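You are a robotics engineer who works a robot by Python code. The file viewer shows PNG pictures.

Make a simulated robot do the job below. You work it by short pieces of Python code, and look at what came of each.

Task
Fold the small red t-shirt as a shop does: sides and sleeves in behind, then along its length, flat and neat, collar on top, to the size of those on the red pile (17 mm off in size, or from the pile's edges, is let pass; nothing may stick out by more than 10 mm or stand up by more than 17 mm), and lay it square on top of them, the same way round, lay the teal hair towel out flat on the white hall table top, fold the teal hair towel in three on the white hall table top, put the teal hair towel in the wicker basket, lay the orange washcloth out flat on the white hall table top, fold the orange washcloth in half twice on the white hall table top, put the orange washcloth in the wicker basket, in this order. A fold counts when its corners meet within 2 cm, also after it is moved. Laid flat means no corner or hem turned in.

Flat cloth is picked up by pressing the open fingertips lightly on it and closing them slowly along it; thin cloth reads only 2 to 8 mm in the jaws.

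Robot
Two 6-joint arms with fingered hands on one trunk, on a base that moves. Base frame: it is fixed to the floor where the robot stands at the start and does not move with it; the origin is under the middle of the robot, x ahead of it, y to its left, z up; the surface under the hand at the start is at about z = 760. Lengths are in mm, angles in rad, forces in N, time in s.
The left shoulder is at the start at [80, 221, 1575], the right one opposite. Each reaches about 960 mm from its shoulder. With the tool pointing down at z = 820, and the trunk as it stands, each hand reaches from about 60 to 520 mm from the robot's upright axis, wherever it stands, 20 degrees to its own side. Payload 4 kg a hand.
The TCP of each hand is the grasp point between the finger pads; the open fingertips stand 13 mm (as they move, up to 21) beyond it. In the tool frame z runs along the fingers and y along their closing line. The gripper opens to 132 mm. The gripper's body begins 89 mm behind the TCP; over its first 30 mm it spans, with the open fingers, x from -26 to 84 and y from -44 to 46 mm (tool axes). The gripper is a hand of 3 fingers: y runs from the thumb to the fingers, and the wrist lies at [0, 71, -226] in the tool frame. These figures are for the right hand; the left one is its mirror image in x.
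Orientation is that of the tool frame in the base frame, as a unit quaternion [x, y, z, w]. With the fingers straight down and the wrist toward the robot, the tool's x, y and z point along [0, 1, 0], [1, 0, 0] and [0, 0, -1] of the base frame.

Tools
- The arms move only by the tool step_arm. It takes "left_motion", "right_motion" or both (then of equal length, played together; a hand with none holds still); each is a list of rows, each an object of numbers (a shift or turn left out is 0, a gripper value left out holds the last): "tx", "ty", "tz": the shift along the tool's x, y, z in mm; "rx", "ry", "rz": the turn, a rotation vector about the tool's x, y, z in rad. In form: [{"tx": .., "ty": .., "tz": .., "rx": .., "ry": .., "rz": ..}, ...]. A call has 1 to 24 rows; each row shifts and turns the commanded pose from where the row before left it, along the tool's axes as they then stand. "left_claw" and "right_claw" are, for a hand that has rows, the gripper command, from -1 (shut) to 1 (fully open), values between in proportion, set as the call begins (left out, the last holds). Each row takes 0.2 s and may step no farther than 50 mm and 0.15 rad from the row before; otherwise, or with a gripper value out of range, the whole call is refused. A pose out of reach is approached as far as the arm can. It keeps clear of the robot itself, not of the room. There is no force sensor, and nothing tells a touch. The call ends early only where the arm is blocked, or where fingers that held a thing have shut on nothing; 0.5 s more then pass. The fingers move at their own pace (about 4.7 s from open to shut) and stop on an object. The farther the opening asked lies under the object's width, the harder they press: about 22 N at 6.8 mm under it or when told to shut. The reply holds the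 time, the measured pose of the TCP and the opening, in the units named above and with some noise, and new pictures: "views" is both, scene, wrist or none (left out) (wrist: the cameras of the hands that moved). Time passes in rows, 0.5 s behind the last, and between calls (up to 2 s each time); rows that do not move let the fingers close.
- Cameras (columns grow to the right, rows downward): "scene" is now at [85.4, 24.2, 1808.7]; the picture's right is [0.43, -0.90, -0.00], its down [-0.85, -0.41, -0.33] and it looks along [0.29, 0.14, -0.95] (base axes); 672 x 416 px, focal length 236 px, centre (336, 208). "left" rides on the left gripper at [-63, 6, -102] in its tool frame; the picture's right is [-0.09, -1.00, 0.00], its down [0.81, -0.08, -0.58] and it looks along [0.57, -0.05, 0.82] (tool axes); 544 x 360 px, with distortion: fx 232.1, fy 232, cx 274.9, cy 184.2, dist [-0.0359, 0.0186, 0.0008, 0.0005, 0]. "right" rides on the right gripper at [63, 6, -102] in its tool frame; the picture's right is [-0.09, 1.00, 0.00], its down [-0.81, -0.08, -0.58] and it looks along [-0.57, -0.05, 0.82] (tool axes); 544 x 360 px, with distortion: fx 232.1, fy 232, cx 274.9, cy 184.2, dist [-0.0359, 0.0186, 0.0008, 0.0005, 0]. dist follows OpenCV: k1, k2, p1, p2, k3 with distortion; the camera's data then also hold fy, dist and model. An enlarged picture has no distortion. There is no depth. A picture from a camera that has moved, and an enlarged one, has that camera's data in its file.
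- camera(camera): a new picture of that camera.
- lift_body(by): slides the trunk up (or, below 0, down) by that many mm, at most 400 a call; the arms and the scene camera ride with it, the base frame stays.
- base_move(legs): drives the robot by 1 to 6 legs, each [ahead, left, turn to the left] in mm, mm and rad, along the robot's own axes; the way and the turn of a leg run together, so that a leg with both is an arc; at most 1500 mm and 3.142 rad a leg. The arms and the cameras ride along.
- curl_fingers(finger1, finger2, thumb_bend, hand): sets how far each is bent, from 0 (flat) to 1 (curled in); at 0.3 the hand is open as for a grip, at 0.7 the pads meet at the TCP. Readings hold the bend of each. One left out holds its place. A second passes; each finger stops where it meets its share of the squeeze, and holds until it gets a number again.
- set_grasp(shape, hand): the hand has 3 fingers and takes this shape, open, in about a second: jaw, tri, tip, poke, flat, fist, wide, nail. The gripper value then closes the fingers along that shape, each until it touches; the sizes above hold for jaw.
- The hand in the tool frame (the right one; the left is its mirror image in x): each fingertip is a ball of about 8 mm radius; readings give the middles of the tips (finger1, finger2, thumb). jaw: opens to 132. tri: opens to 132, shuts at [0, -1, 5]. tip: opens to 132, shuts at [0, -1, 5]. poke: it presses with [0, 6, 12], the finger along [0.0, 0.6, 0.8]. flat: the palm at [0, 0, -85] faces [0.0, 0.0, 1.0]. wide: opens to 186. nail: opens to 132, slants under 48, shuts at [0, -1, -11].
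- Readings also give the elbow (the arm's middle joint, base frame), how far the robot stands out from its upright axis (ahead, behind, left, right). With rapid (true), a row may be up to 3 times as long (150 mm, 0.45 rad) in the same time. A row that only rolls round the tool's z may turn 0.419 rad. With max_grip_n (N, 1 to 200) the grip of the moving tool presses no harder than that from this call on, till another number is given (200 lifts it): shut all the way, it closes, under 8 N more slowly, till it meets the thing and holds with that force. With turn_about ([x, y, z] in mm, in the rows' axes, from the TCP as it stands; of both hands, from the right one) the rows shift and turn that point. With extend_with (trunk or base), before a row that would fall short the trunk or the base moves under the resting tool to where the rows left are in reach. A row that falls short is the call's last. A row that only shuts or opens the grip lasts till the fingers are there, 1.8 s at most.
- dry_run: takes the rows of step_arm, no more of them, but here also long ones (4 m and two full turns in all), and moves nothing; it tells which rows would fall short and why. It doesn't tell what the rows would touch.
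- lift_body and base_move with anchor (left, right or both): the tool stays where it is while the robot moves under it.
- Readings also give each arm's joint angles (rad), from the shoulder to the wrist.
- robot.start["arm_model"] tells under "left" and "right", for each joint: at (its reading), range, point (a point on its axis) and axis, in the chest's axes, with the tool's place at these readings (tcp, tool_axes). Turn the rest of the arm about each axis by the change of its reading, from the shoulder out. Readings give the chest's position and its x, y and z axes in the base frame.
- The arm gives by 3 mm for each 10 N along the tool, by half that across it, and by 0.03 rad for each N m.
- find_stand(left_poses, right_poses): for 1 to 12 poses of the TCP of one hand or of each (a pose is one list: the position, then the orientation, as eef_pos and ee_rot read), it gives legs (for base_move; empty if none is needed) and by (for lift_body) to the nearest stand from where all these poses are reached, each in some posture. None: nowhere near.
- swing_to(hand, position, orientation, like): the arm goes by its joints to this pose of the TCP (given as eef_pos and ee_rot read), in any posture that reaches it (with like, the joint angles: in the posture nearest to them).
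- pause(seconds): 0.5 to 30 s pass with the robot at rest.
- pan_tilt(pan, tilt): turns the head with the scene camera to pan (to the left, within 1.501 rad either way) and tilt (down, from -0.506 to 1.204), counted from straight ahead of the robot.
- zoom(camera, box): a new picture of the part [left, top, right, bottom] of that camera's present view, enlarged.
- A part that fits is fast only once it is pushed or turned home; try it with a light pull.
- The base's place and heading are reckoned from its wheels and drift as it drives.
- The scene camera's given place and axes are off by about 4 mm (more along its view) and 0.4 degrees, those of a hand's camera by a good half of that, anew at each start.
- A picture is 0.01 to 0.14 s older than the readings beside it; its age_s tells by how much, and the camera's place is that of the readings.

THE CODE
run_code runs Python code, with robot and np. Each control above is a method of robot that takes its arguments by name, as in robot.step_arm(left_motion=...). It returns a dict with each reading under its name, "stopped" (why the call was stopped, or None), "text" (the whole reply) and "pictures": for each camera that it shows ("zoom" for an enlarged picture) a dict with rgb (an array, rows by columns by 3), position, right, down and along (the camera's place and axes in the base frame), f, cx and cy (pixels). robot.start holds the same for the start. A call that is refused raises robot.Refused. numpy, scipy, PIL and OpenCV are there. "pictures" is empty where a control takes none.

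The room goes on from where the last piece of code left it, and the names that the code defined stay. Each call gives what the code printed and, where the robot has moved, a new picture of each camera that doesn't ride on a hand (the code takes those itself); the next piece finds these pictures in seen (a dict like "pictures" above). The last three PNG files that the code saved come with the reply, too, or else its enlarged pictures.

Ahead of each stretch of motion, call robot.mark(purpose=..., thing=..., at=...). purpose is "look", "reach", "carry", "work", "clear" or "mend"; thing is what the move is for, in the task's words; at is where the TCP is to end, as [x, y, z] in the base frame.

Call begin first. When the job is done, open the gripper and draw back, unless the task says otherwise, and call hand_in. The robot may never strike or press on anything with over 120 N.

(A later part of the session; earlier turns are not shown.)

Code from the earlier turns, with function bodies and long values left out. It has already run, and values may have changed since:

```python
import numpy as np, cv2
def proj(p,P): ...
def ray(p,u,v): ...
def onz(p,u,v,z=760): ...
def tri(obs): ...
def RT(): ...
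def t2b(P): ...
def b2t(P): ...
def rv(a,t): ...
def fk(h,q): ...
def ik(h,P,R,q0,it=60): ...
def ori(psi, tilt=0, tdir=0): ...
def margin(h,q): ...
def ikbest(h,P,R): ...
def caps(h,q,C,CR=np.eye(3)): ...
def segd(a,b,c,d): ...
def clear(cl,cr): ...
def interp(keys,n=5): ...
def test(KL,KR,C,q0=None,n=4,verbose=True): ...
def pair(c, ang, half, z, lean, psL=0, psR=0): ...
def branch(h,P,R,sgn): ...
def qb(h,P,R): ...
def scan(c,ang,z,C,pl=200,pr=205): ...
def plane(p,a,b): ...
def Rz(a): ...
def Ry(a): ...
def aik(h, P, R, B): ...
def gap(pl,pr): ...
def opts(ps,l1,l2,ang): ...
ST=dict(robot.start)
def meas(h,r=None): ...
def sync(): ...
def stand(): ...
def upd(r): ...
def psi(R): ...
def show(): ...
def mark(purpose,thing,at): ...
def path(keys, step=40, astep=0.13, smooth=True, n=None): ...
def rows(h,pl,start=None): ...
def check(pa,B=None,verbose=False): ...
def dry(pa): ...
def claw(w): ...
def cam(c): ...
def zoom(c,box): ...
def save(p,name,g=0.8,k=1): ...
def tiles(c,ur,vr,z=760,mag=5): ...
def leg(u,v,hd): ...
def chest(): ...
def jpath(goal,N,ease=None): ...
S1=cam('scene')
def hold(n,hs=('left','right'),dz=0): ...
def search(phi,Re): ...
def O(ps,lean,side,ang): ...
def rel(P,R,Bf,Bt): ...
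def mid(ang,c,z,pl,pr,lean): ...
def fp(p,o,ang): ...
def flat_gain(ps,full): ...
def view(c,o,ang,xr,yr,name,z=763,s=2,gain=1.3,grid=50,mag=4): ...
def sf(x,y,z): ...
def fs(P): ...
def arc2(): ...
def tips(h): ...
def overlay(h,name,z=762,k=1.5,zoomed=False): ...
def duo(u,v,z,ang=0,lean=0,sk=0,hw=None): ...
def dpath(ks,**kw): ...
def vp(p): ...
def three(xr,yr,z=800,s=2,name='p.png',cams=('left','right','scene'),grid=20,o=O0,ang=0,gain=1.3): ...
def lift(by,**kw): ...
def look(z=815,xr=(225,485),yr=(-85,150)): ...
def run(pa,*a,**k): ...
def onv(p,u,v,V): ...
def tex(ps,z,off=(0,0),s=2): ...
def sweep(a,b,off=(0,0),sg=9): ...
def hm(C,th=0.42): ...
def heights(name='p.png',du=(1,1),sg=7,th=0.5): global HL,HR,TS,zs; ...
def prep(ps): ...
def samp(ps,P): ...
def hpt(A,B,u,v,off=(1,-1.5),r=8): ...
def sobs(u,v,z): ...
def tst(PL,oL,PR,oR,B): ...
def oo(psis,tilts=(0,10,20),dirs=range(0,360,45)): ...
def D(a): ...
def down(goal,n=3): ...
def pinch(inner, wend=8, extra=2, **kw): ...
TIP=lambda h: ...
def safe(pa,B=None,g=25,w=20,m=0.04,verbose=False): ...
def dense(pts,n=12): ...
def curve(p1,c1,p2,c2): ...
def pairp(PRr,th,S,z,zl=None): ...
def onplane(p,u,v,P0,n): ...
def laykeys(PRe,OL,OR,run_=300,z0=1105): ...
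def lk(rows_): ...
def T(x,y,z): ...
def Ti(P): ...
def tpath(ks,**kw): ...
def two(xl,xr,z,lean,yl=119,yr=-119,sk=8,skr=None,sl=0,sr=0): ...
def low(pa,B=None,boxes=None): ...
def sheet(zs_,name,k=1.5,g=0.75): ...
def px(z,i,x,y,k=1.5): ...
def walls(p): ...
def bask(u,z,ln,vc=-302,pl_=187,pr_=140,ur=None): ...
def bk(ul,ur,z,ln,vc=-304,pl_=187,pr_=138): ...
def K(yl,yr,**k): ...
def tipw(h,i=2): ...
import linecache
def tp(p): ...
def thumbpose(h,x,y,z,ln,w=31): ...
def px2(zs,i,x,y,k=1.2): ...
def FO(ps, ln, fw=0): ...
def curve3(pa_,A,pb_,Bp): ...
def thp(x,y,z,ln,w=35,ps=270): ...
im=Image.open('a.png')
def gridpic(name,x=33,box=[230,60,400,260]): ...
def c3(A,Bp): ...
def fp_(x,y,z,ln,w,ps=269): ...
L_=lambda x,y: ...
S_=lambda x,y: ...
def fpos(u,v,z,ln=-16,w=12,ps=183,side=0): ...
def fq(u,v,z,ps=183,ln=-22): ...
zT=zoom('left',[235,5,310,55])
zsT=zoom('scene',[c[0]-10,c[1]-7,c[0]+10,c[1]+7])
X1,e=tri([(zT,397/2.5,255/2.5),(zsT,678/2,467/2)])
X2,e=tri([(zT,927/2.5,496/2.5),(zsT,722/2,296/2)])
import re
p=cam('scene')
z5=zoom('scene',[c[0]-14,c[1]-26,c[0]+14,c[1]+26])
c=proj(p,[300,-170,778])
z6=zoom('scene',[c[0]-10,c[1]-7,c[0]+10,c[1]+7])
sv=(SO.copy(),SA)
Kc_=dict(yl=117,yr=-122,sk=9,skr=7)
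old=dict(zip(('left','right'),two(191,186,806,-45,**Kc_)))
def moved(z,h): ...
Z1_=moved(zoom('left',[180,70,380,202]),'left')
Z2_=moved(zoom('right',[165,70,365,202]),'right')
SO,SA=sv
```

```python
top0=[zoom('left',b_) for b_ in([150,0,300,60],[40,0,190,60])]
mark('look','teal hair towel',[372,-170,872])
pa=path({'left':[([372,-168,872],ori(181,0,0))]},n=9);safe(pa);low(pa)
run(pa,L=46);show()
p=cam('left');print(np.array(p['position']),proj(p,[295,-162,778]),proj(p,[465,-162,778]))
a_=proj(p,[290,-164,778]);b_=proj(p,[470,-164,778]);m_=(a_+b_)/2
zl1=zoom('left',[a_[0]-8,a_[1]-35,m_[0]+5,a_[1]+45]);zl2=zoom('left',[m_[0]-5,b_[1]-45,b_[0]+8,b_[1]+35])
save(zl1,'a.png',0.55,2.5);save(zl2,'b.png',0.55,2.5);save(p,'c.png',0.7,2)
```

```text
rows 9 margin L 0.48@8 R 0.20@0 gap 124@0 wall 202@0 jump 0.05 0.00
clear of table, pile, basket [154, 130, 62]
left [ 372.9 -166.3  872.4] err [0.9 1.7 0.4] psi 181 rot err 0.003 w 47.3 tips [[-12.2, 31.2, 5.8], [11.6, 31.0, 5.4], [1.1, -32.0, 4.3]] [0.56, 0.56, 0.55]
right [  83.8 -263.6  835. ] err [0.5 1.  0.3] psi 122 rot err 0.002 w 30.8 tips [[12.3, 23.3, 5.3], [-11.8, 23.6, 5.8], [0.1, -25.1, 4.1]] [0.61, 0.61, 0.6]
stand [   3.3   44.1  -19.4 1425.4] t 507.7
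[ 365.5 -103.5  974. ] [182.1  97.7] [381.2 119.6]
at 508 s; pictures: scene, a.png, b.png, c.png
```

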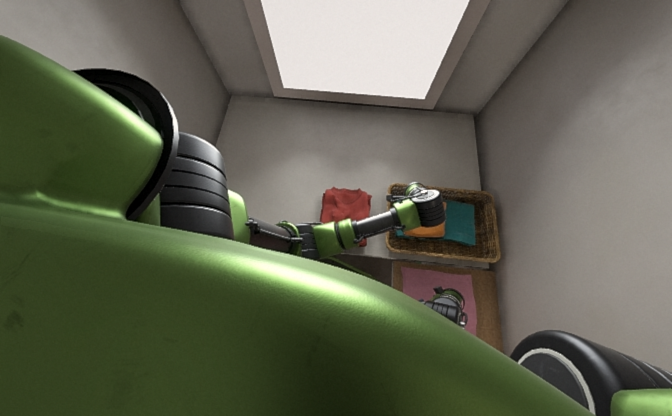

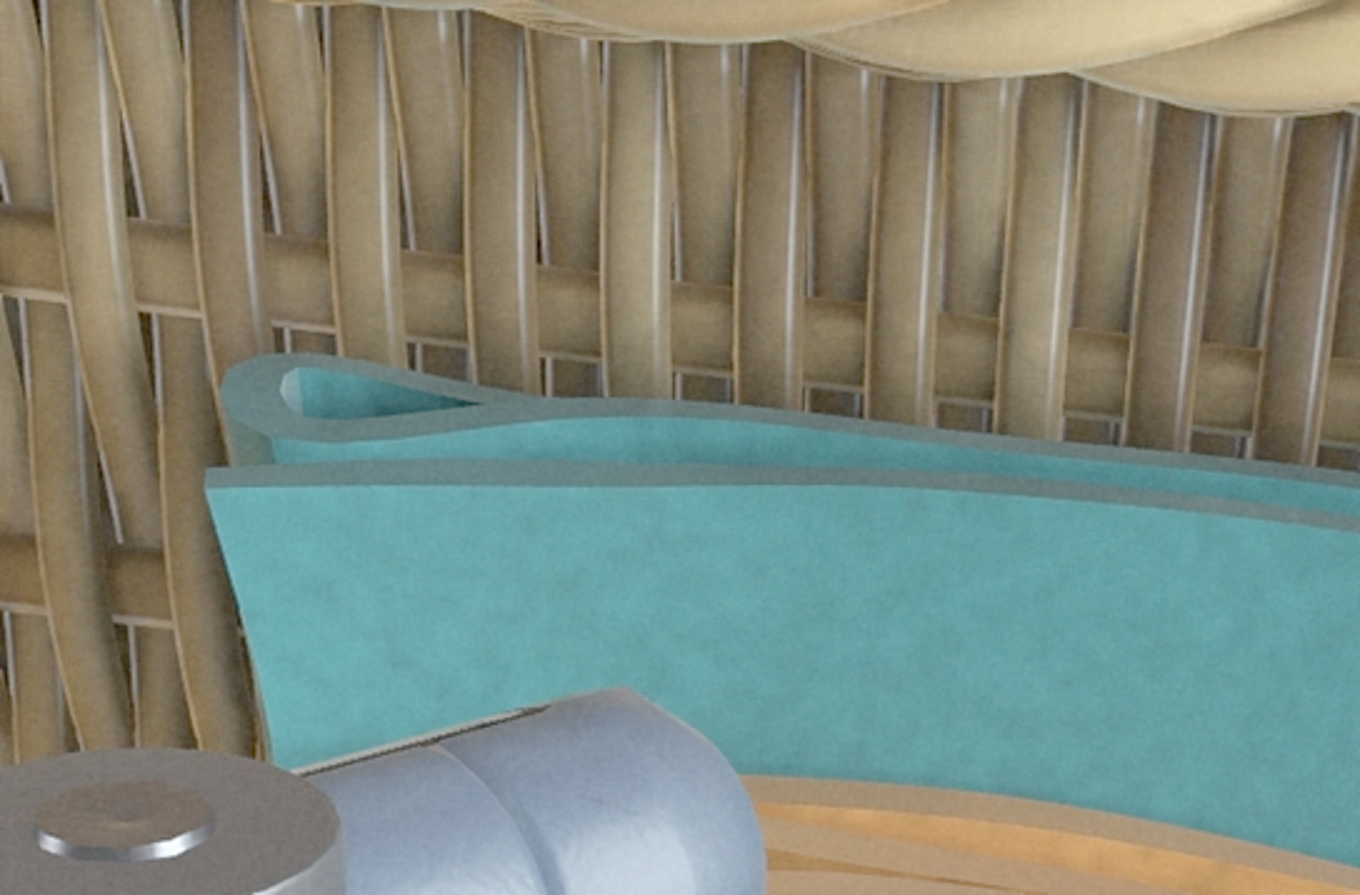

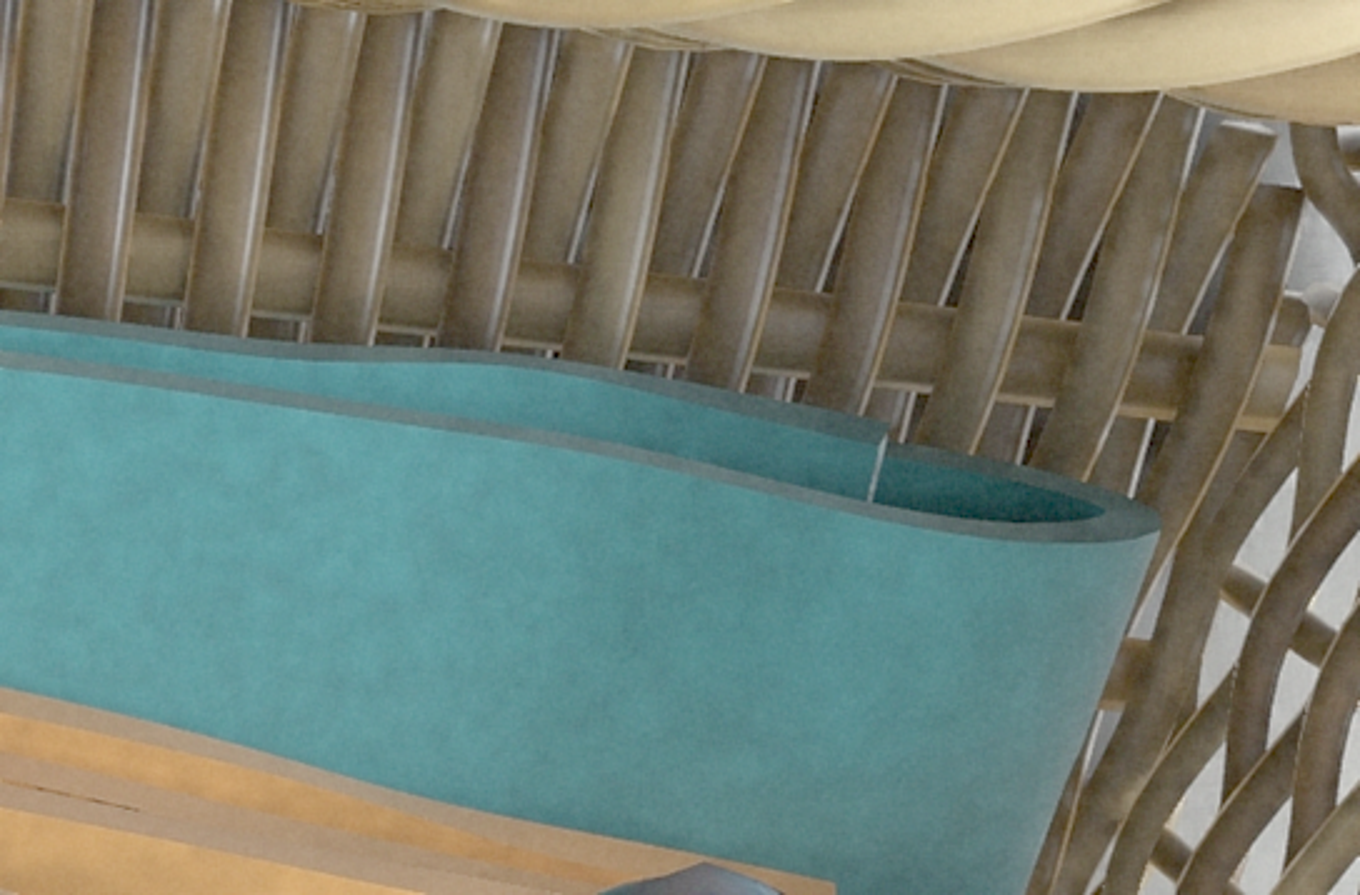

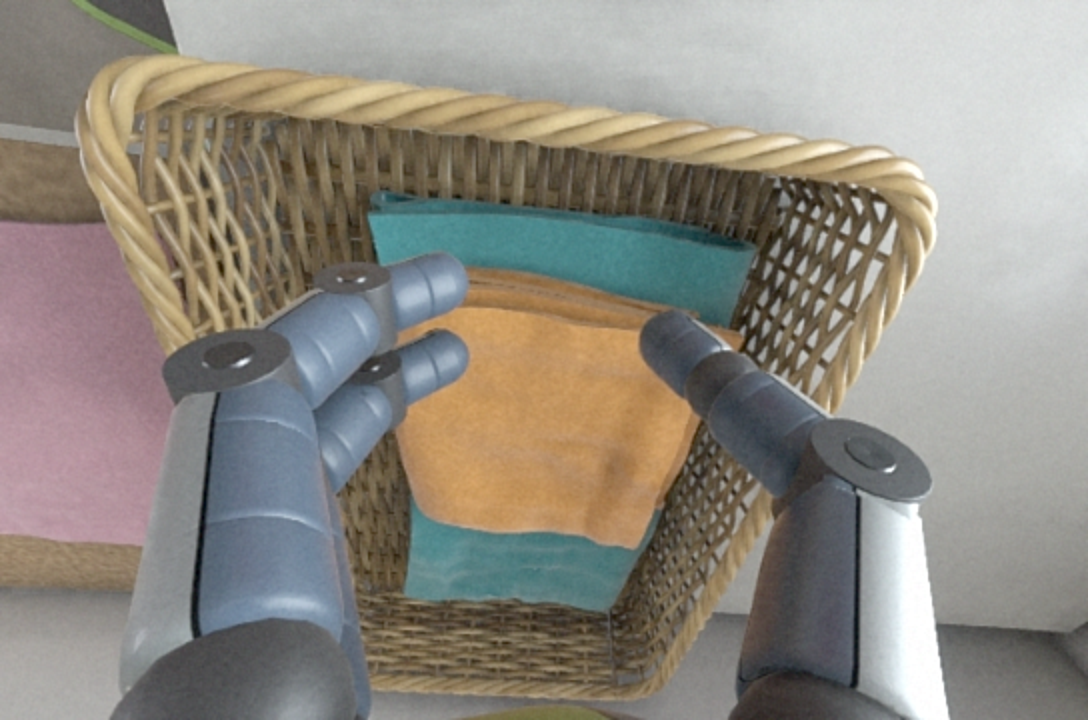

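```python
import inspect
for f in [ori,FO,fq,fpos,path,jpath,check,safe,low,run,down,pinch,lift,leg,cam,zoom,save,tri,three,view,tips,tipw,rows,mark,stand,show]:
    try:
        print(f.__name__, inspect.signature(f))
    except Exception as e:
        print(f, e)
print(ST.keys())
show()
print(stand())
p=cam('scene'); save(p,'s0',50,2)
p=cam('left'); save(p,'l0',50,2)
```

```text
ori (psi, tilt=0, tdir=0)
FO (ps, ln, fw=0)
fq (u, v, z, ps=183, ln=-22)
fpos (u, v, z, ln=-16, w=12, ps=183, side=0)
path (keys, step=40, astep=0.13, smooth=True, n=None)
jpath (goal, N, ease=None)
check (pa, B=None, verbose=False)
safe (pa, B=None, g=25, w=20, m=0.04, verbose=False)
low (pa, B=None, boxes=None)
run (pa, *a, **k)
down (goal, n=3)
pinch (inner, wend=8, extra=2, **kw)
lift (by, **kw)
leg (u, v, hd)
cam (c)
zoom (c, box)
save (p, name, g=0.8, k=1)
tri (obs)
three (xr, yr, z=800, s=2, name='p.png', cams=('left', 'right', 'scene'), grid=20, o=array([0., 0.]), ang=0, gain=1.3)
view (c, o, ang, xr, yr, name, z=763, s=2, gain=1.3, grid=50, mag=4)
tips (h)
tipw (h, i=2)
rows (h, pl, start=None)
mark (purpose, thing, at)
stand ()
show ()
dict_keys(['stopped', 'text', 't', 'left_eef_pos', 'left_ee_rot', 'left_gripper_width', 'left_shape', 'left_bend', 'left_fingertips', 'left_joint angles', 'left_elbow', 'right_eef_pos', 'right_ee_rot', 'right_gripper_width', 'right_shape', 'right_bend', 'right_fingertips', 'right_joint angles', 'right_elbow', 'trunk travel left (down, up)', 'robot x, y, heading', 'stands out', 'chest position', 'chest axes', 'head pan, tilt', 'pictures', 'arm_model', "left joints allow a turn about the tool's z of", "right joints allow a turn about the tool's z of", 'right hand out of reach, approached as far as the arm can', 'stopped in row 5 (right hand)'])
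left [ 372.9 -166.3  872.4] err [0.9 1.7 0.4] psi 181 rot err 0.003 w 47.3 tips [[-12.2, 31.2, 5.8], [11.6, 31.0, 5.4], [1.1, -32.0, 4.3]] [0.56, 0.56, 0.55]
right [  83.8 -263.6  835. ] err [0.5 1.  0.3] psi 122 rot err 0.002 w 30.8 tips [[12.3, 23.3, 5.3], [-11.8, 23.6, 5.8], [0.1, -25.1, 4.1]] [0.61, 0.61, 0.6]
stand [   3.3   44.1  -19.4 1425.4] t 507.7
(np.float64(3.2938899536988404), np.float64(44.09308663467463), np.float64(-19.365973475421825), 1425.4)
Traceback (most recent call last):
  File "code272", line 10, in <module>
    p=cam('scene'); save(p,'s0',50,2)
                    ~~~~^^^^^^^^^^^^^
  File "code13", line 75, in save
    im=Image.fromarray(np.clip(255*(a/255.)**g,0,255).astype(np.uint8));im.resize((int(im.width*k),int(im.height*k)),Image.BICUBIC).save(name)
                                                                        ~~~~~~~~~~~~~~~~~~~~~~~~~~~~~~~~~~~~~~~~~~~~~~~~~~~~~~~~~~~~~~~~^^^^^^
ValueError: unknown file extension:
at 508 s; pictures: none, as the robot has not moved
```

```python
p=cam('scene'); save(p,'s0.png',0.8,2)
p=cam('left'); save(p,'l0.png',0.8,2)
view('scene',np.array([0,0.]),0,(220,520),(-520,-100),'top1.png',z=790,s=3,grid=20)
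```

```text
at 508 s; pictures: s0.png, l0.png, top1.png
```

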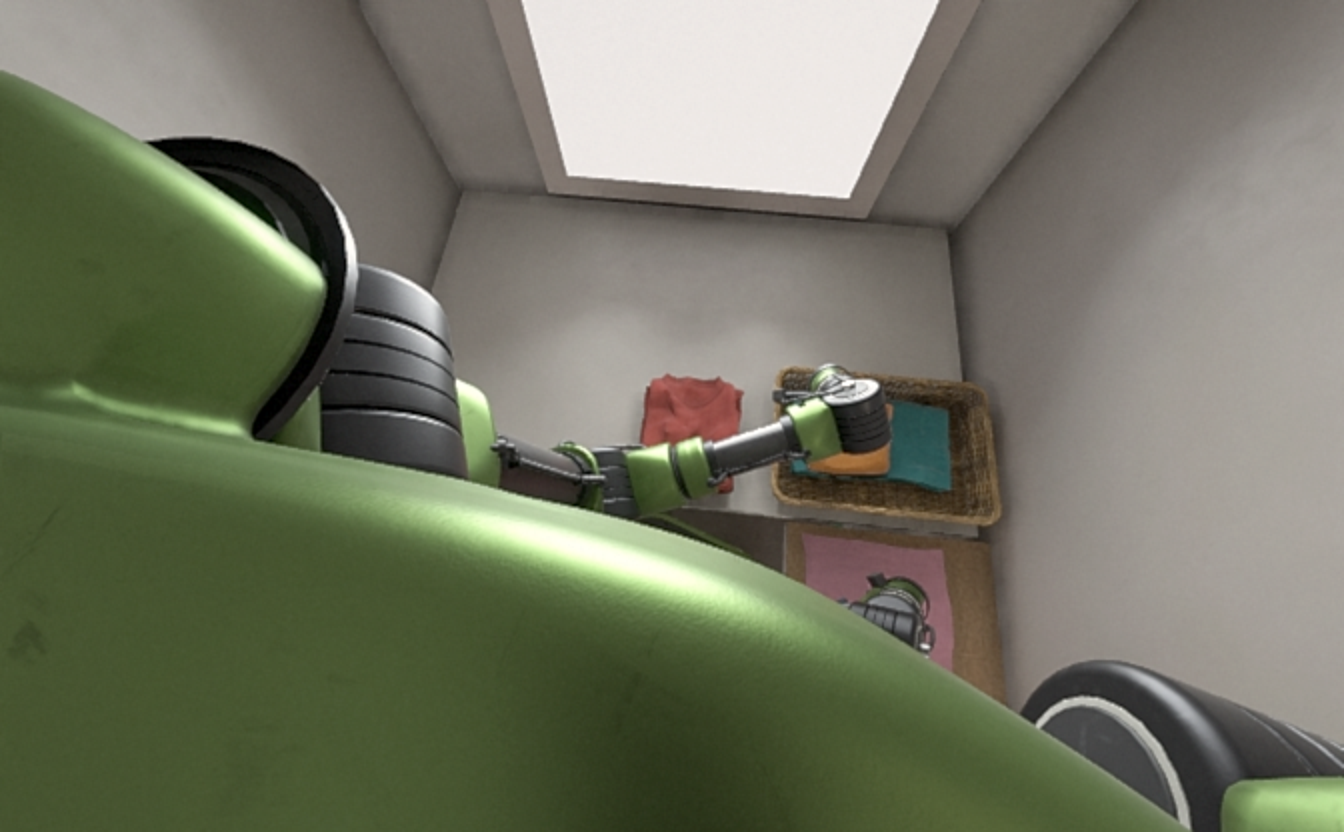

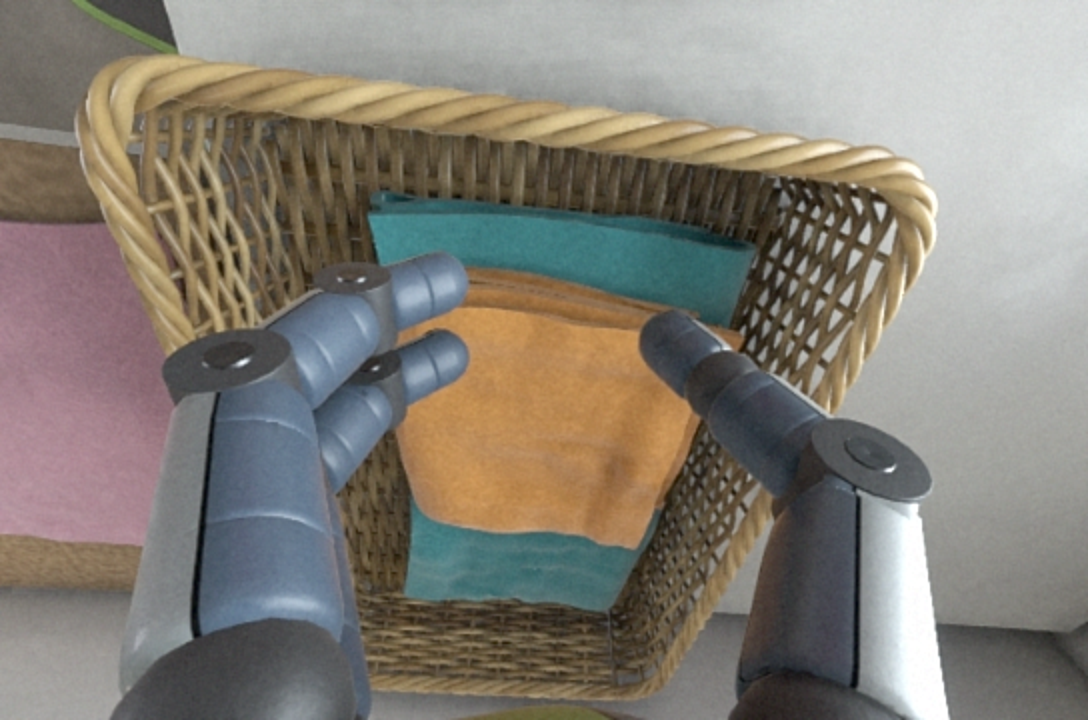

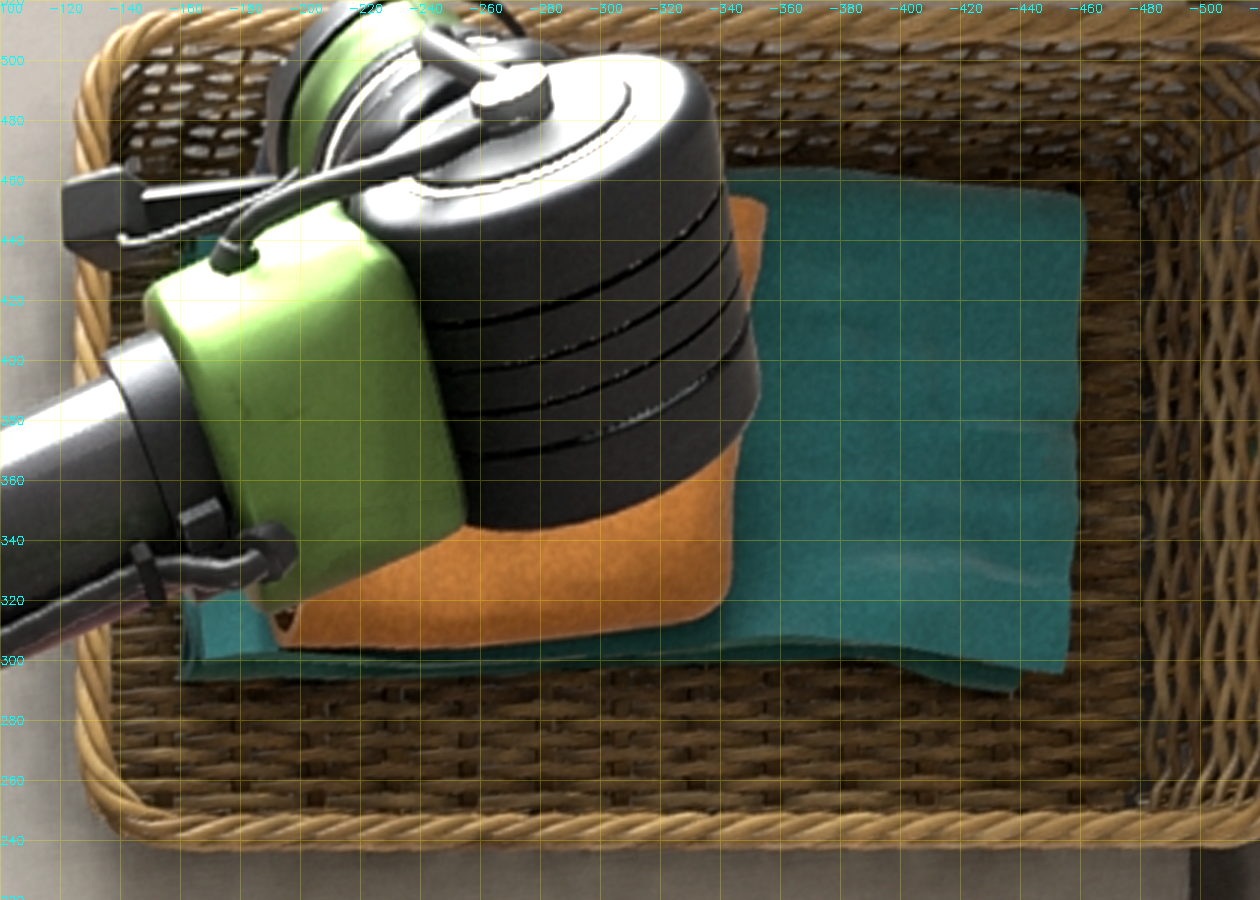

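```python
z1=zoom('left',[170,80,290,180]); save(z1,'z1.png',0.7,2)
z2=zoom('left',[280,90,400,190]); save(z2,'z2.png',0.7,2)
z3=zoom('left',[180,170,380,320]); save(z3,'z3.png',0.7,2)
print(z1['rgb'].shape,z1['f'],z1['cx'],z1['cy'])
```

```text
(358, 544, 3) 819.6 432.8 373.2
at 508 s; pictures: z1.png, z2.png, z3.png
```

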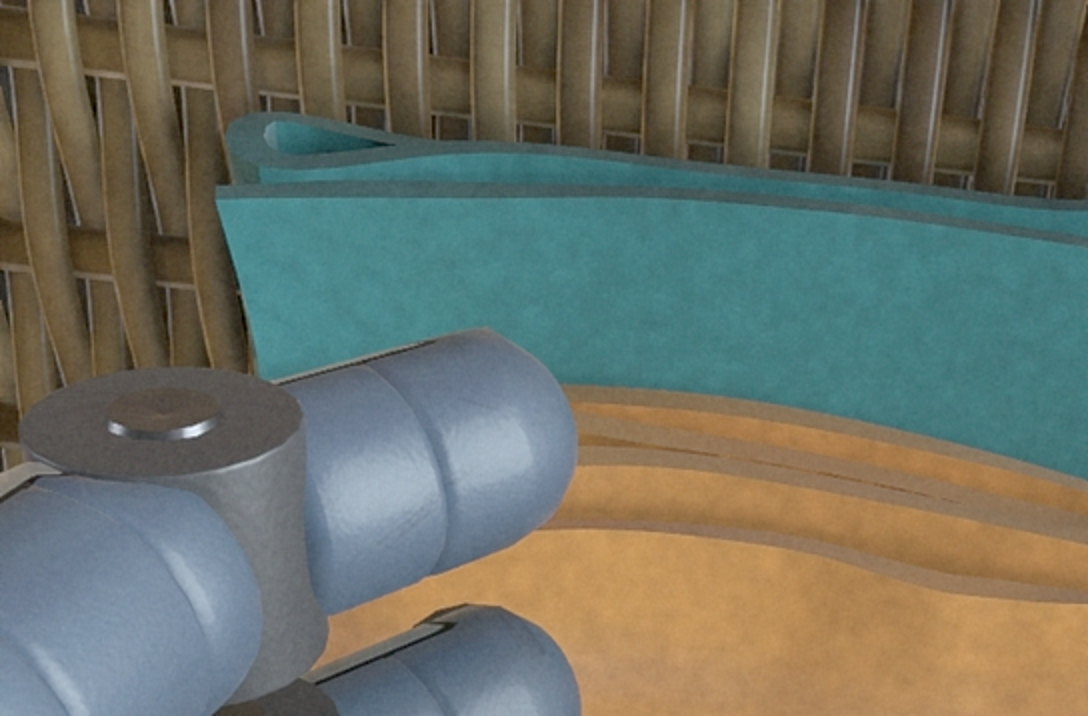

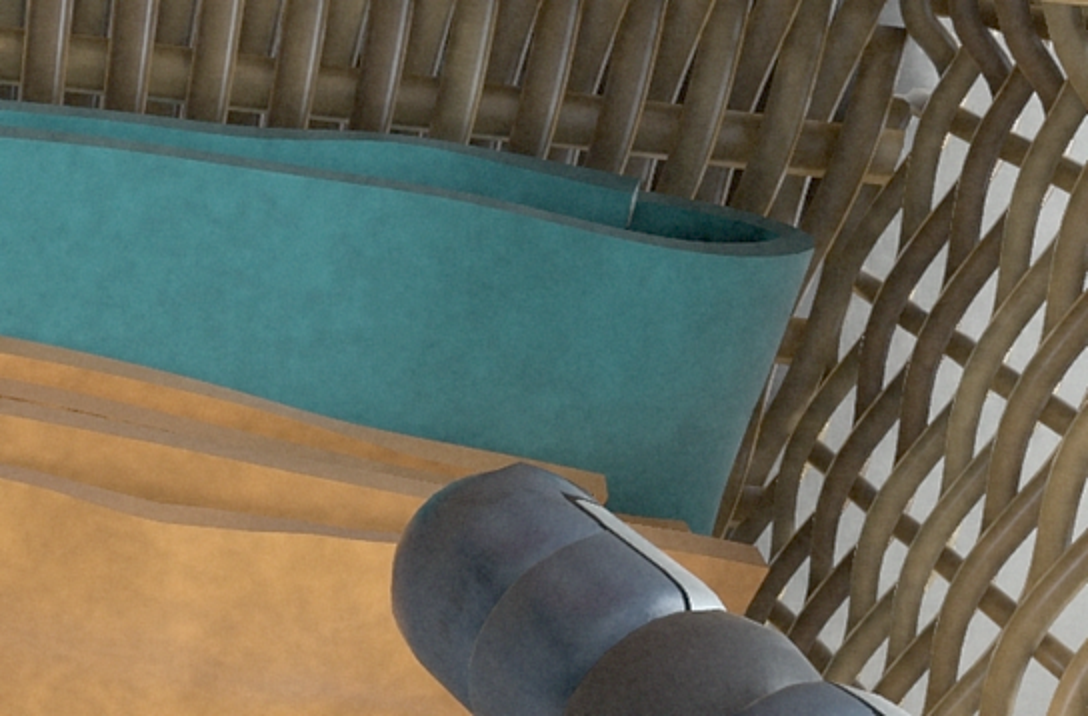

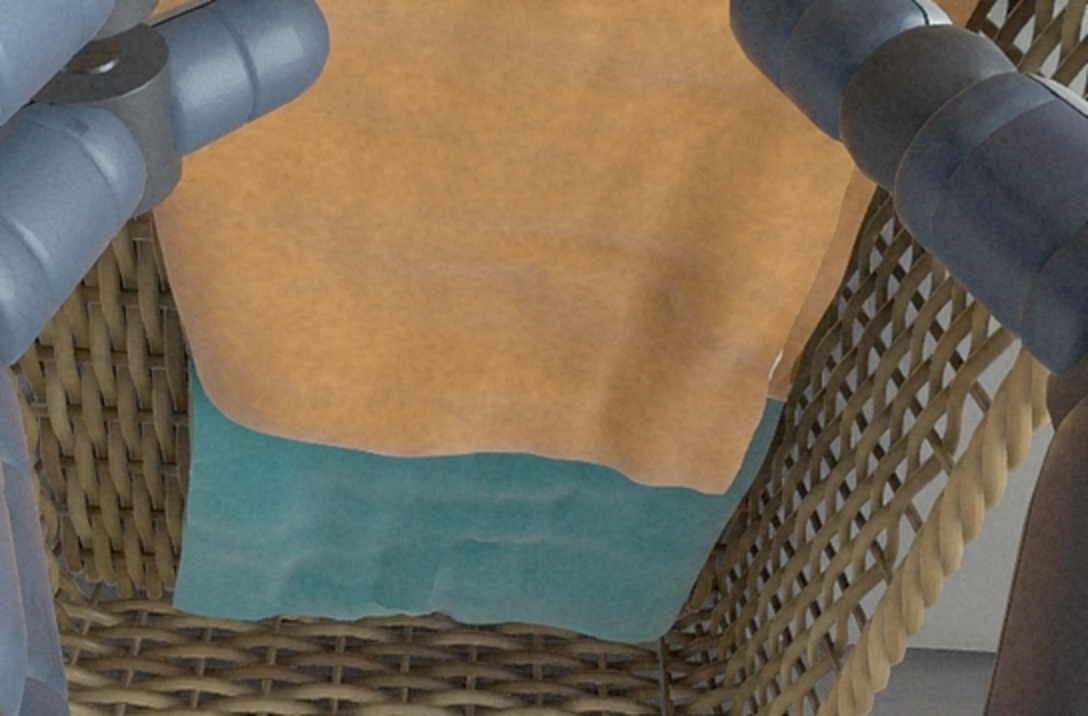

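```python
G=globals()
pics=[(k,v['rgb'].shape[:2],np.round(v['position']).tolist(),round(v['f'])) for k,v in G.items() if isinstance(v,dict) and 'rgb' in v]
for x in pics: print(x)
print([k for k,v in G.items() if isinstance(v,np.ndarray) and v.size<=12])
import os
print(sorted(os.listdir('.'),key=lambda f:os.path.getmtime(f))[-80:])
```

```text
('p', (360, 544), [365.0, -104.0, 974.0], 232)
('L0', (360, 544), [614.0, 300.0, 1069.0], 232)
('R0', (360, 544), [662.0, -127.0, 1128.0], 232)
('S0', (416, 672), [85.0, 24.0, 1809.0], 236)
('b', (358, 544), [391.0, -238.0, 894.0], 282)
('z1', (358, 544), [365.0, -104.0, 974.0], 820)
('z2', (358, 544), [365.0, -104.0, 974.0], 820)
('a', (358, 544), [383.0, -197.0, 893.0], 282)
('L1', (360, 544), [563.0, 533.0, 1010.0], 232)
('R1', (360, 544), [633.0, 113.0, 1009.0], 232)
('S1', (416, 672), [83.0, 284.0, 1644.0], 236)
('R2', (360, 544), [684.0, 133.0, 882.0], 232)
('L2', (360, 544), [633.0, 606.0, 882.0], 232)
('zl', (358, 544), [386.0, -196.0, 949.0], 282)
('zr', (360, 544), [371.0, -182.0, 1104.0], 232)
('zs', (416, 672), [82.0, 38.0, 1660.0], 3784)
('zsn', (416, 672), [83.0, 58.0, 1801.0], 579)
('zq', (416, 672), [84.0, 286.0, 1726.0], 468)
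('pL', (360, 544), [477.0, -25.0, 1051.0], 232)
('pR', (360, 544), [27.0, -293.0, 1081.0], 232)
('Z1', (358, 544), [235.0, 526.0, 889.0], 1250)
('Z2', (358, 544), [285.0, 145.0, 888.0], 1614)
('Z3', (358, 544), [285.0, 145.0, 888.0], 1244)
('Z4', (358, 544), [235.0, 526.0, 889.0], 1611)
('zb', (416, 672), [85.0, 36.0, 1689.0], 757)
('zl2', (358, 544), [365.0, -104.0, 974.0], 1019)
('pl_', (360, 544), [225.0, 540.0, 948.0], 232)
('zA', (358, 544), [380.0, -161.0, 964.0], 1630)
('zA2', (358, 544), [380.0, -161.0, 964.0], 1377)
('z4', (358, 544), [477.0, -25.0, 1051.0], 2363)
('zR', (360, 544), [28.0, -293.0, 936.0], 232)
('zT', (358, 544), [380.0, -161.0, 964.0], 1606)
('zsT', (416, 672), [82.0, 38.0, 1660.0], 3784)
('z5', (416, 672), [82.0, 38.0, 1660.0], 1892)
('z6', (416, 672), [82.0, 38.0, 1660.0], 3784)
('Z1_', (358, 544), [360.0, 532.0, 866.0], 622)
('Z2_', (358, 544), [434.0, 177.0, 868.0], 621)
('zl1', (358, 544), [365.0, -104.0, 974.0], 1016)
('z3', (358, 544), [365.0, -104.0, 974.0], 547)
['c', 'm', '_', 'Vt', 'd', 'n1', 'o1', 'n2', 'o2', 'R', 'TL', 'Q', 'cc', 'aa', 'Z', 'Re', 'Le', 'back', 'm2', 'SO', 'Rs', 'P', 'th', 'R2_', 'P2', 'RL', 'RR', 'O0', 't0', 'oL', 'oR', 'dL', 'PL', 'PR', 'oL2', 'PL2', 'o3', 'P3', 'PC', 'PA', 'oC', 'oA', 'PLl', 'PRe', 'PRs', 'PLs', 'c0', 'c1', 'd1', 'n_', 'P0', 'rL', 'rR', 'X', 'oW', 'E0', 'PW', 'P0_', 'oP', 'PP', 'XL', 'XR', 'SO0', 'Rb', 'cL', 'cR', 'SOold', 'a_', 'b_', 'f0', 'ft', 'p_', 'f1', 'tt', 'Pe', 'c2', 'X1', 'X2', 'm_']
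['now.json', 'printed.txt', 'left.png', 'right.png', 'o.png', 'r0.png', 'z.png', 'l.png', 't.png', 's.png', 'r.png', 't.bmp', 'p.png', 'w.png', 'v.png', 'a.png', 'b.png', 'c.png', 's0.png', 'l0.png', 'top1.png', 'z1.png', 'z2.png', 'pics', 'z3.png', '.new', '.shown', '.mark', '.link']
at 508 s; pictures: none, as the robot has not moved
```

```python
fs=sorted(os.listdir('pics'),key=lambda f:os.path.getmtime('pics/'+f))
print(len(fs),fs[:5],fs[-8:])
from PIL import Image
im=Image.open('pics/'+fs[-1]); print(im.size,im.info)
print(S1.keys(), S1.get('age_s'))
```

```text
5956 ['669_zoom.json', '1725_zoom.png', '1844_zoom.png', '011_zoom.png', '2301_scene.json'] ['2714_zoom.png', '2868_zoom.png', '2114_zoom.png', '961_scene.json', '1631_zoom.json', '2194_zoom.png', '2916_zoom.json', '2407_scene.json']
Traceback (most recent call last):
  File "code276", line 4, in <module>
    im=Image.open('pics/'+fs[-1]); print(im.size,im.info)
PIL.UnidentifiedImageError: cannot identify image file 'pics/2407_scene.json'
at 508 s; pictures: none, as the robot has not moved
```

```python
import json,re
sc=sorted([int(f.split('_')[0]) for f in fs if f.endswith('_scene.png')])
print(len(sc),sc[:5],sc[-5:])
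print(open('pics/2407_scene.json').read()[:600])
res=[]
for n in sc:
    a_=np.asarray(Image.open(f'pics/{n:03d}_scene.png').convert('RGB')).astype(int)
    m_=(a_[...,1]-a_[...,0]>25)&(a_[...,2]-a_[...,0]>25)&(abs(a_[...,1]-a_[...,2])<25)
    res.append((n,int(m_.sum())))
print(sorted(res,key=lambda x:-x[1])[:25])
```

```text
329 [0, 1, 5, 27, 28] [3270, 3278, 3279, 3280, 3282]
{"position": [37.5, 277.3, 1689.4], "right": [0.6705, -0.7419, -0.0008], "down": [-0.7014, -0.6335, -0.3268], "along": [0.2419, 0.2196, -0.9451], "f": 236.5, "cx": 336.0, "cy": 208.0, "age_s": 0.03}
[(1468, 7067), (1475, 6623), (1360, 5855), (1418, 5851), (1361, 5849), (1370, 5842), (1346, 5360), (1357, 5348), (1345, 5344), (1340, 5338), (2546, 3824), (2420, 3816), (2413, 3789), (2614, 3742), (2618, 3741), (2617, 3737), (2479, 3713), (2474, 3704), (2484, 3703), (2485, 3700), (2534, 3670), (2533, 3658), (2539, 3649), (2599, 3438), (2594, 3436)]
at 508 s; pictures: none, as the robot has not moved
```

```python
def ld(n,c):
    d_=json.load(open(f'pics/{n:03d}_{c}.json'))
    d_['rgb']=np.asarray(Image.open(f'pics/{n:03d}_{c}.png').convert('RGB'))
    for k in ('position','right','down','along'): d_[k]=np.array(d_[k])
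    return d_
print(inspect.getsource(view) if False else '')
print([(n,k) for n,k in res if 1300<n<1900])
print(z1['position'],ST['pictures'].keys() if ST.get('pictures') else None, ST['robot x, y, heading'])
print(p.keys())
ims=[ld(n,'scene')['rgb'] for n in (1468,1475,1418,1360)]
Image.fromarray(np.vstack([np.hstack(ims[:2]),np.hstack(ims[2:])])).save('a.png')
```

```text
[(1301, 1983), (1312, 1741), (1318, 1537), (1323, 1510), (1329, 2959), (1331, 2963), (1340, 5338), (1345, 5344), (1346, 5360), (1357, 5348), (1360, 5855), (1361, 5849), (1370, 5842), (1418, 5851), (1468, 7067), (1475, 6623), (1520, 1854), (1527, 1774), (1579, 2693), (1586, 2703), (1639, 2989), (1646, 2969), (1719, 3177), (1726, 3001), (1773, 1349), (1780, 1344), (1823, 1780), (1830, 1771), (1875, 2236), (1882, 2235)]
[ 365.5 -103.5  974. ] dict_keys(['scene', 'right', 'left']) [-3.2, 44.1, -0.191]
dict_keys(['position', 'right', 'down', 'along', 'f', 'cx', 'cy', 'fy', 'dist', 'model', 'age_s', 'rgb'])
at 508 s; pictures: a.png
```

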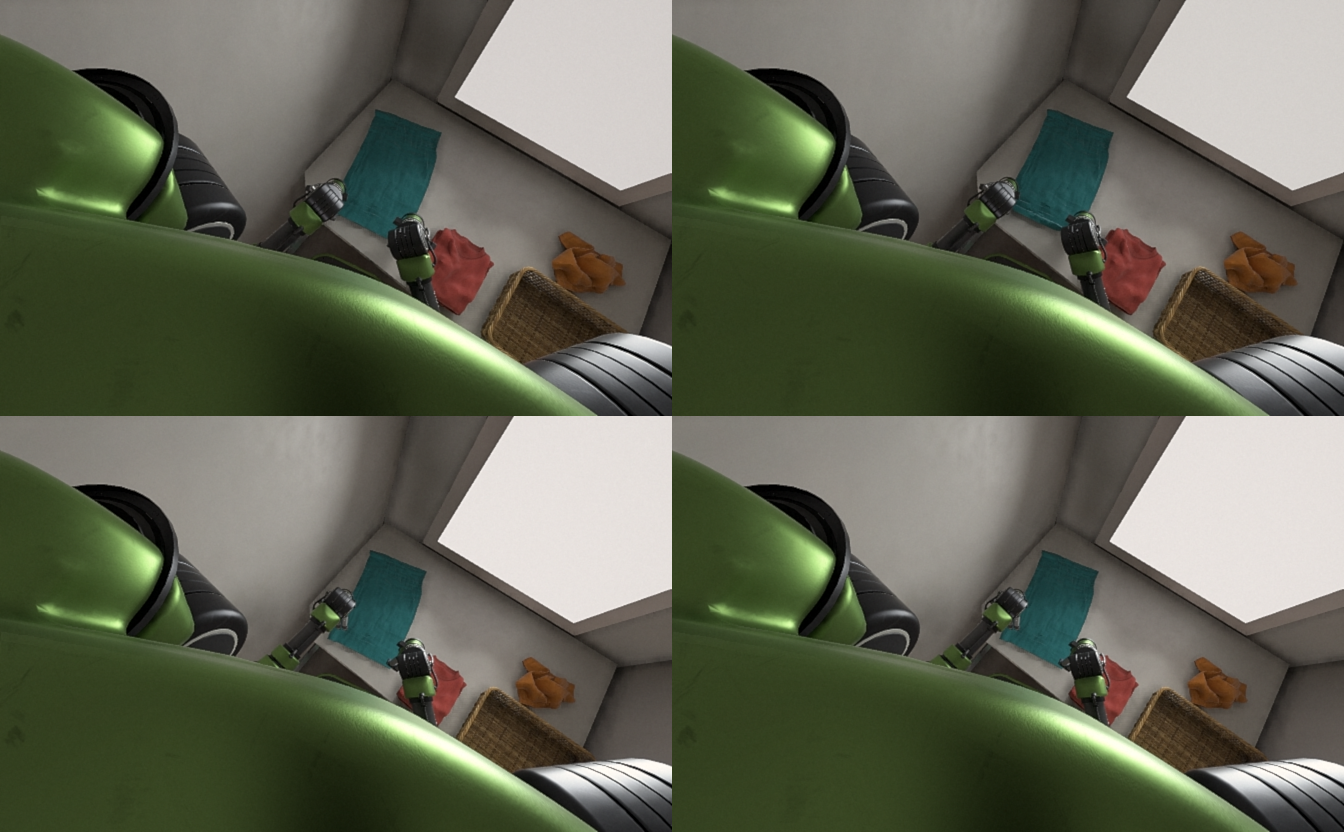

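```python
import cv2
def lst(a,b):
    out=[]
    for f in fs:
        if f.endswith('.json'):
            n=int(f.split('_')[0])
            if a<=n<=b:
                d_=json.load(open('pics/'+f)); out.append((n,f.split('_')[1][:-5],np.round(d_['position']).tolist(),round(d_['f'])))
    return sorted(out)
def mosaic(pl,xr,yr,z,s=2,gain=1.4):
    xs=np.arange(xr[1],xr[0],-1/s); ys=np.arange(yr[1],yr[0],-1/s)
    Y,X_=np.meshgrid(ys,xs); Pw=np.stack([X_,Y,np.full_like(X_,z)],-1)
    out=np.zeros(X_.shape+(3,),np.uint8)
    for q in sorted(pl,key=lambda q:q['f']):
        D=Pw-q['position']; zz=D@q['along']
        mx=(q['f']*(D@q['right'])/zz+q['cx']-0.5).astype(np.float32); my=(q['f']*(D@q['down'])/zz+q['cy']-0.5).astype(np.float32)
        h_,w_=q['rgb'].shape[:2]; ok=(zz>0)&(mx>1)&(mx<w_-2)&(my>1)&(my<h_-2)
        out[ok]=cv2.remap(q['rgb'],mx,my,cv2.INTER_CUBIC)[ok]
    return np.clip(out*gain,0,255).astype(np.uint8)
L_=lst(1360,1420)
print([x for x in L_ if x[2][2]>1500])
pl=[ld(n,c) for n,c,pos,f in L_ if pos[2]>1500 and 1370<=n<=1418]
im=mosaic(pl,(130,830),(180,740),762,s=1.6)
Image.fromarray(im).save('a.png'); print(im.shape)
```

```text
[(1360, 'scene', [36.0, 284.0, 1726.0], 236), (1361, 'scene', [36.0, 284.0, 1726.0], 236), (1362, 'zoom', [36.0, 284.0, 1726.0], 946), (1363, 'zoom', [36.0, 284.0, 1726.0], 946), (1364, 'zoom', [36.0, 284.0, 1726.0], 946), (1365, 'zoom', [36.0, 284.0, 1726.0], 946), (1366, 'zoom', [36.0, 284.0, 1726.0], 946), (1367, 'zoom', [36.0, 284.0, 1726.0], 946), (1370, 'scene', [36.0, 284.0, 1726.0], 236), (1418, 'scene', [36.0, 284.0, 1726.0], 236), (1419, 'zoom', [36.0, 284.0, 1726.0], 946), (1420, 'zoom', [36.0, 284.0, 1726.0], 946)]
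(1120, 896, 3)
at 508 s; pictures: a.png
```

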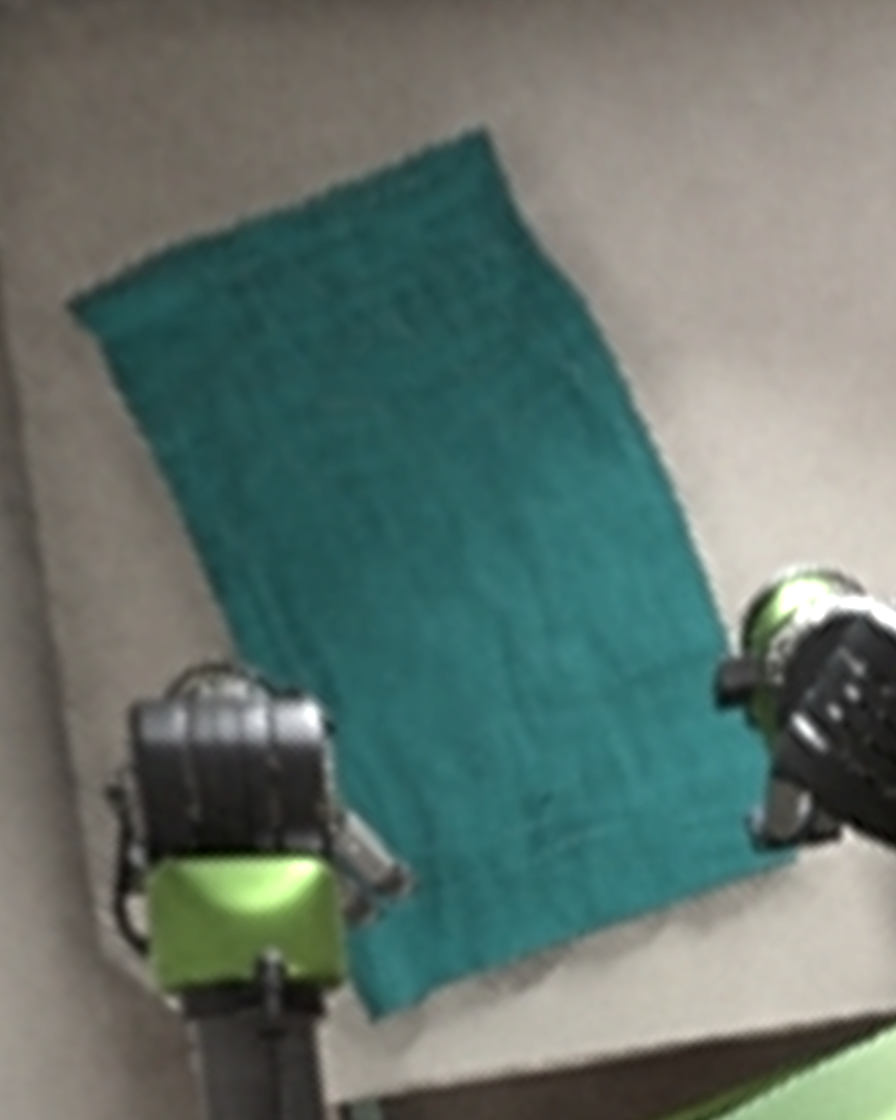

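```python
print(lst(3180,3400))
save(zT,'a.png',0.6,2); save(zl1,'b.png',0.6,2); save(zl2,'c.png',0.6,2)
```

```text
[(3180, 'scene', [76.0, 49.0, 1695.0], 236), (3181, 'zoom', [76.0, 49.0, 1695.0], 946), (3182, 'zoom', [76.0, 49.0, 1695.0], 946), (3183, 'left', [448.0, -130.0, 951.0], 232), (3184, 'zoom', [448.0, -130.0, 951.0], 900), (3185, 'zoom', [448.0, -130.0, 951.0], 903), (3186, 'zoom', [448.0, -130.0, 951.0], 906), (3187, 'zoom', [448.0, -130.0, 951.0], 907), (3188, 'zoom', [448.0, -130.0, 951.0], 894), (3189, 'zoom', [448.0, -130.0, 951.0], 899), (3190, 'zoom', [448.0, -130.0, 951.0], 909), (3191, 'zoom', [448.0, -130.0, 951.0], 909), (3192, 'zoom', [448.0, -130.0, 951.0], 895), (3193, 'zoom', [448.0, -130.0, 951.0], 907), (3194, 'zoom', [448.0, -130.0, 951.0], 919), (3195, 'zoom', [448.0, -130.0, 951.0], 917), (3196, 'zoom', [448.0, -130.0, 951.0], 895), (3197, 'zoom', [448.0, -130.0, 951.0], 900), (3198, 'zoom', [448.0, -130.0, 951.0], 909), (3199, 'zoom', [448.0, -130.0, 951.0], 910), (3200, 'scene', [76.0, 49.0, 1695.0], 236), (3201, 'zoom', [448.0, -130.0, 951.0], 1147), (3202, 'zoom', [448.0, -130.0, 951.0], 1183), (3205, 'scene', [76.0, 50.0, 1695.0], 236), (3206, 'scene', [76.0, 50.0, 1695.0], 236), (3207, 'zoom', [76.0, 50.0, 1695.0], 946), (3208, 'zoom', [76.0, 50.0, 1695.0], 946), (3209, 'left', [453.0, 35.0, 1050.0], 232), (3210, 'scene', [76.0, 50.0, 1695.0], 236), (3213, 'left', [476.0, 45.0, 1051.0], 232), (3214, 'zoom', [476.0, 45.0, 1051.0], 821), (3215, 'scene', [76.0, 50.0, 1695.0], 236), (3216, 'zoom', [76.0, 50.0, 1695.0], 3057), (3217, 'scene', [76.0, 50.0, 1695.0], 236), (3218, 'zoom', [476.0, 45.0, 1051.0], 2363), (3222, 'zoom', [411.0, -137.0, 949.0], 282), (3223, 'left', [411.0, -137.0, 949.0], 232), (3224, 'left', [411.0, -137.0, 949.0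], 232), (3225, 'zoom', [411.0, -137.0, 949.0], 900), (3226, 'zoom', [411.0, -137.0, 949.0], 903), (3227, 'zoom', [411.0, -137.0, 949.0], 907), (3228, 'zoom', [411.0, -137.0, 949.0], 906), (3229, 'zoom', [411.0, -137.0, 949.0], 896), (3230, 'zoom', [411.0, -137.0, 949.0], 901), (3231, 'zoom', [411.0, -137.0, 949.0], 902), (3232, 'zoom', [411.0, -137.0, 949.0], 904), (3233, 'zoom', [411.0, -137.0, 949.0], 892), (3234, 'zoom', [411.0, -137.0, 949.0], 903), (3235, 'zoom', [411.0, -137.0, 949.0], 914), (3236, 'zoom', [411.0, -137.0, 949.0], 909), (3237, 'zoom', [411.0, -137.0, 949.0], 895), (3238, 'zoom', [411.0, -137.0, 949.0], 907), (3239, 'zoom', [411.0, -137.0, 949.0], 918), (3240, 'zoom', [411.0, -137.0, 949.0], 913), (3241, 'scene', [76.0, 49.0, 1660.0], 236), (3244, 'zoom', [408.0, -138.0, 893.0], 282), (3247, 'zoom', [421.0, -178.0, 894.0], 282), (3250, 'zoom', [400.0, -104.0, 964.0], 282), (3251, 'left', [400.0, -104.0, 964.0], 232), (3252, 'scene', [76.0, 49.0, 1660.0], 236), (3253, 'scene', [76.0, 49.0, 1660.0], 236), (3254, 'zoom', [76.0, 49.0, 1660.0], 946), (3255, 'scene', [76.0, 49.0, 1660.0], 236), (3256, 'zoom', [400.0, -104.0, 964.0], 1630), (3257, 'zoom', [400.0, -104.0, 964.0], 1377), (3258, 'right', [70.0, -286.0, 936.0], 232), (3259, 'scene', [76.0, 49.0, 1660.0], 236), (3260, 'zoom', [76.0, 49.0, 1660.0], 3784), (3261, 'zoom', [400.0, -104.0, 964.0], 1606), (3262, 'scene', [76.0, 49.0, 1660.0], 236), (3263, 'zoom', [76.0, 49.0, 1660.0], 3784), (3264, 'scene', [76.0, 49.0, 1660.0], 236), (3265, 'zoom', [76.0, 49.0, 1660.0], 1892), (3266, 'zoom', [76.0, 49.0, 1660.0], 3784), (3267, 'left', [400.0, -104.0, 964.0], 232), (3268, 'zoom', [400.0, -104.0, 964.0], 622), (3269, 'zoom', [70.0, -286.0, 936.0], 621), (3270, 'scene', [76.0, 49.0, 1660.0], 236), (3271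, 'zoom', [400.0, -104.0, 964.0], 826), (3272, 'zoom', [400.0, -104.0, 964.0], 825), (3275, 'left', [377.0, -49.0, 974.0], 232), (3276, 'zoom', [377.0, -49.0, 974.0], 1016), (3277, 'zoom', [377.0, -49.0, 974.0], 1019), (3278, 'scene', [76.0, 50.0, 1660.0], 236), (3279, 'scene', [76.0, 50.0, 1660.0], 236), (3280, 'scene', [76.0, 50.0, 1660.0], 236), (3281, 'left', [377.0, -49.0, 974.0], 232), (3282, 'scene', [76.0, 50.0, 1660.0], 236), (3283, 'zoom', [76.0, 50.0, 1660.0], 946), (3284, 'zoom', [76.0, 50.0, 1660.0], 946), (3285, 'zoom', [377.0, -49.0, 974.0], 820), (3286, 'zoom', [377.0, -49.0, 974.0], 820), (3287, 'zoom', [377.0, -49.0, 974.0], 547)]
at 508 s; pictures: a.png, b.png, c.png
```

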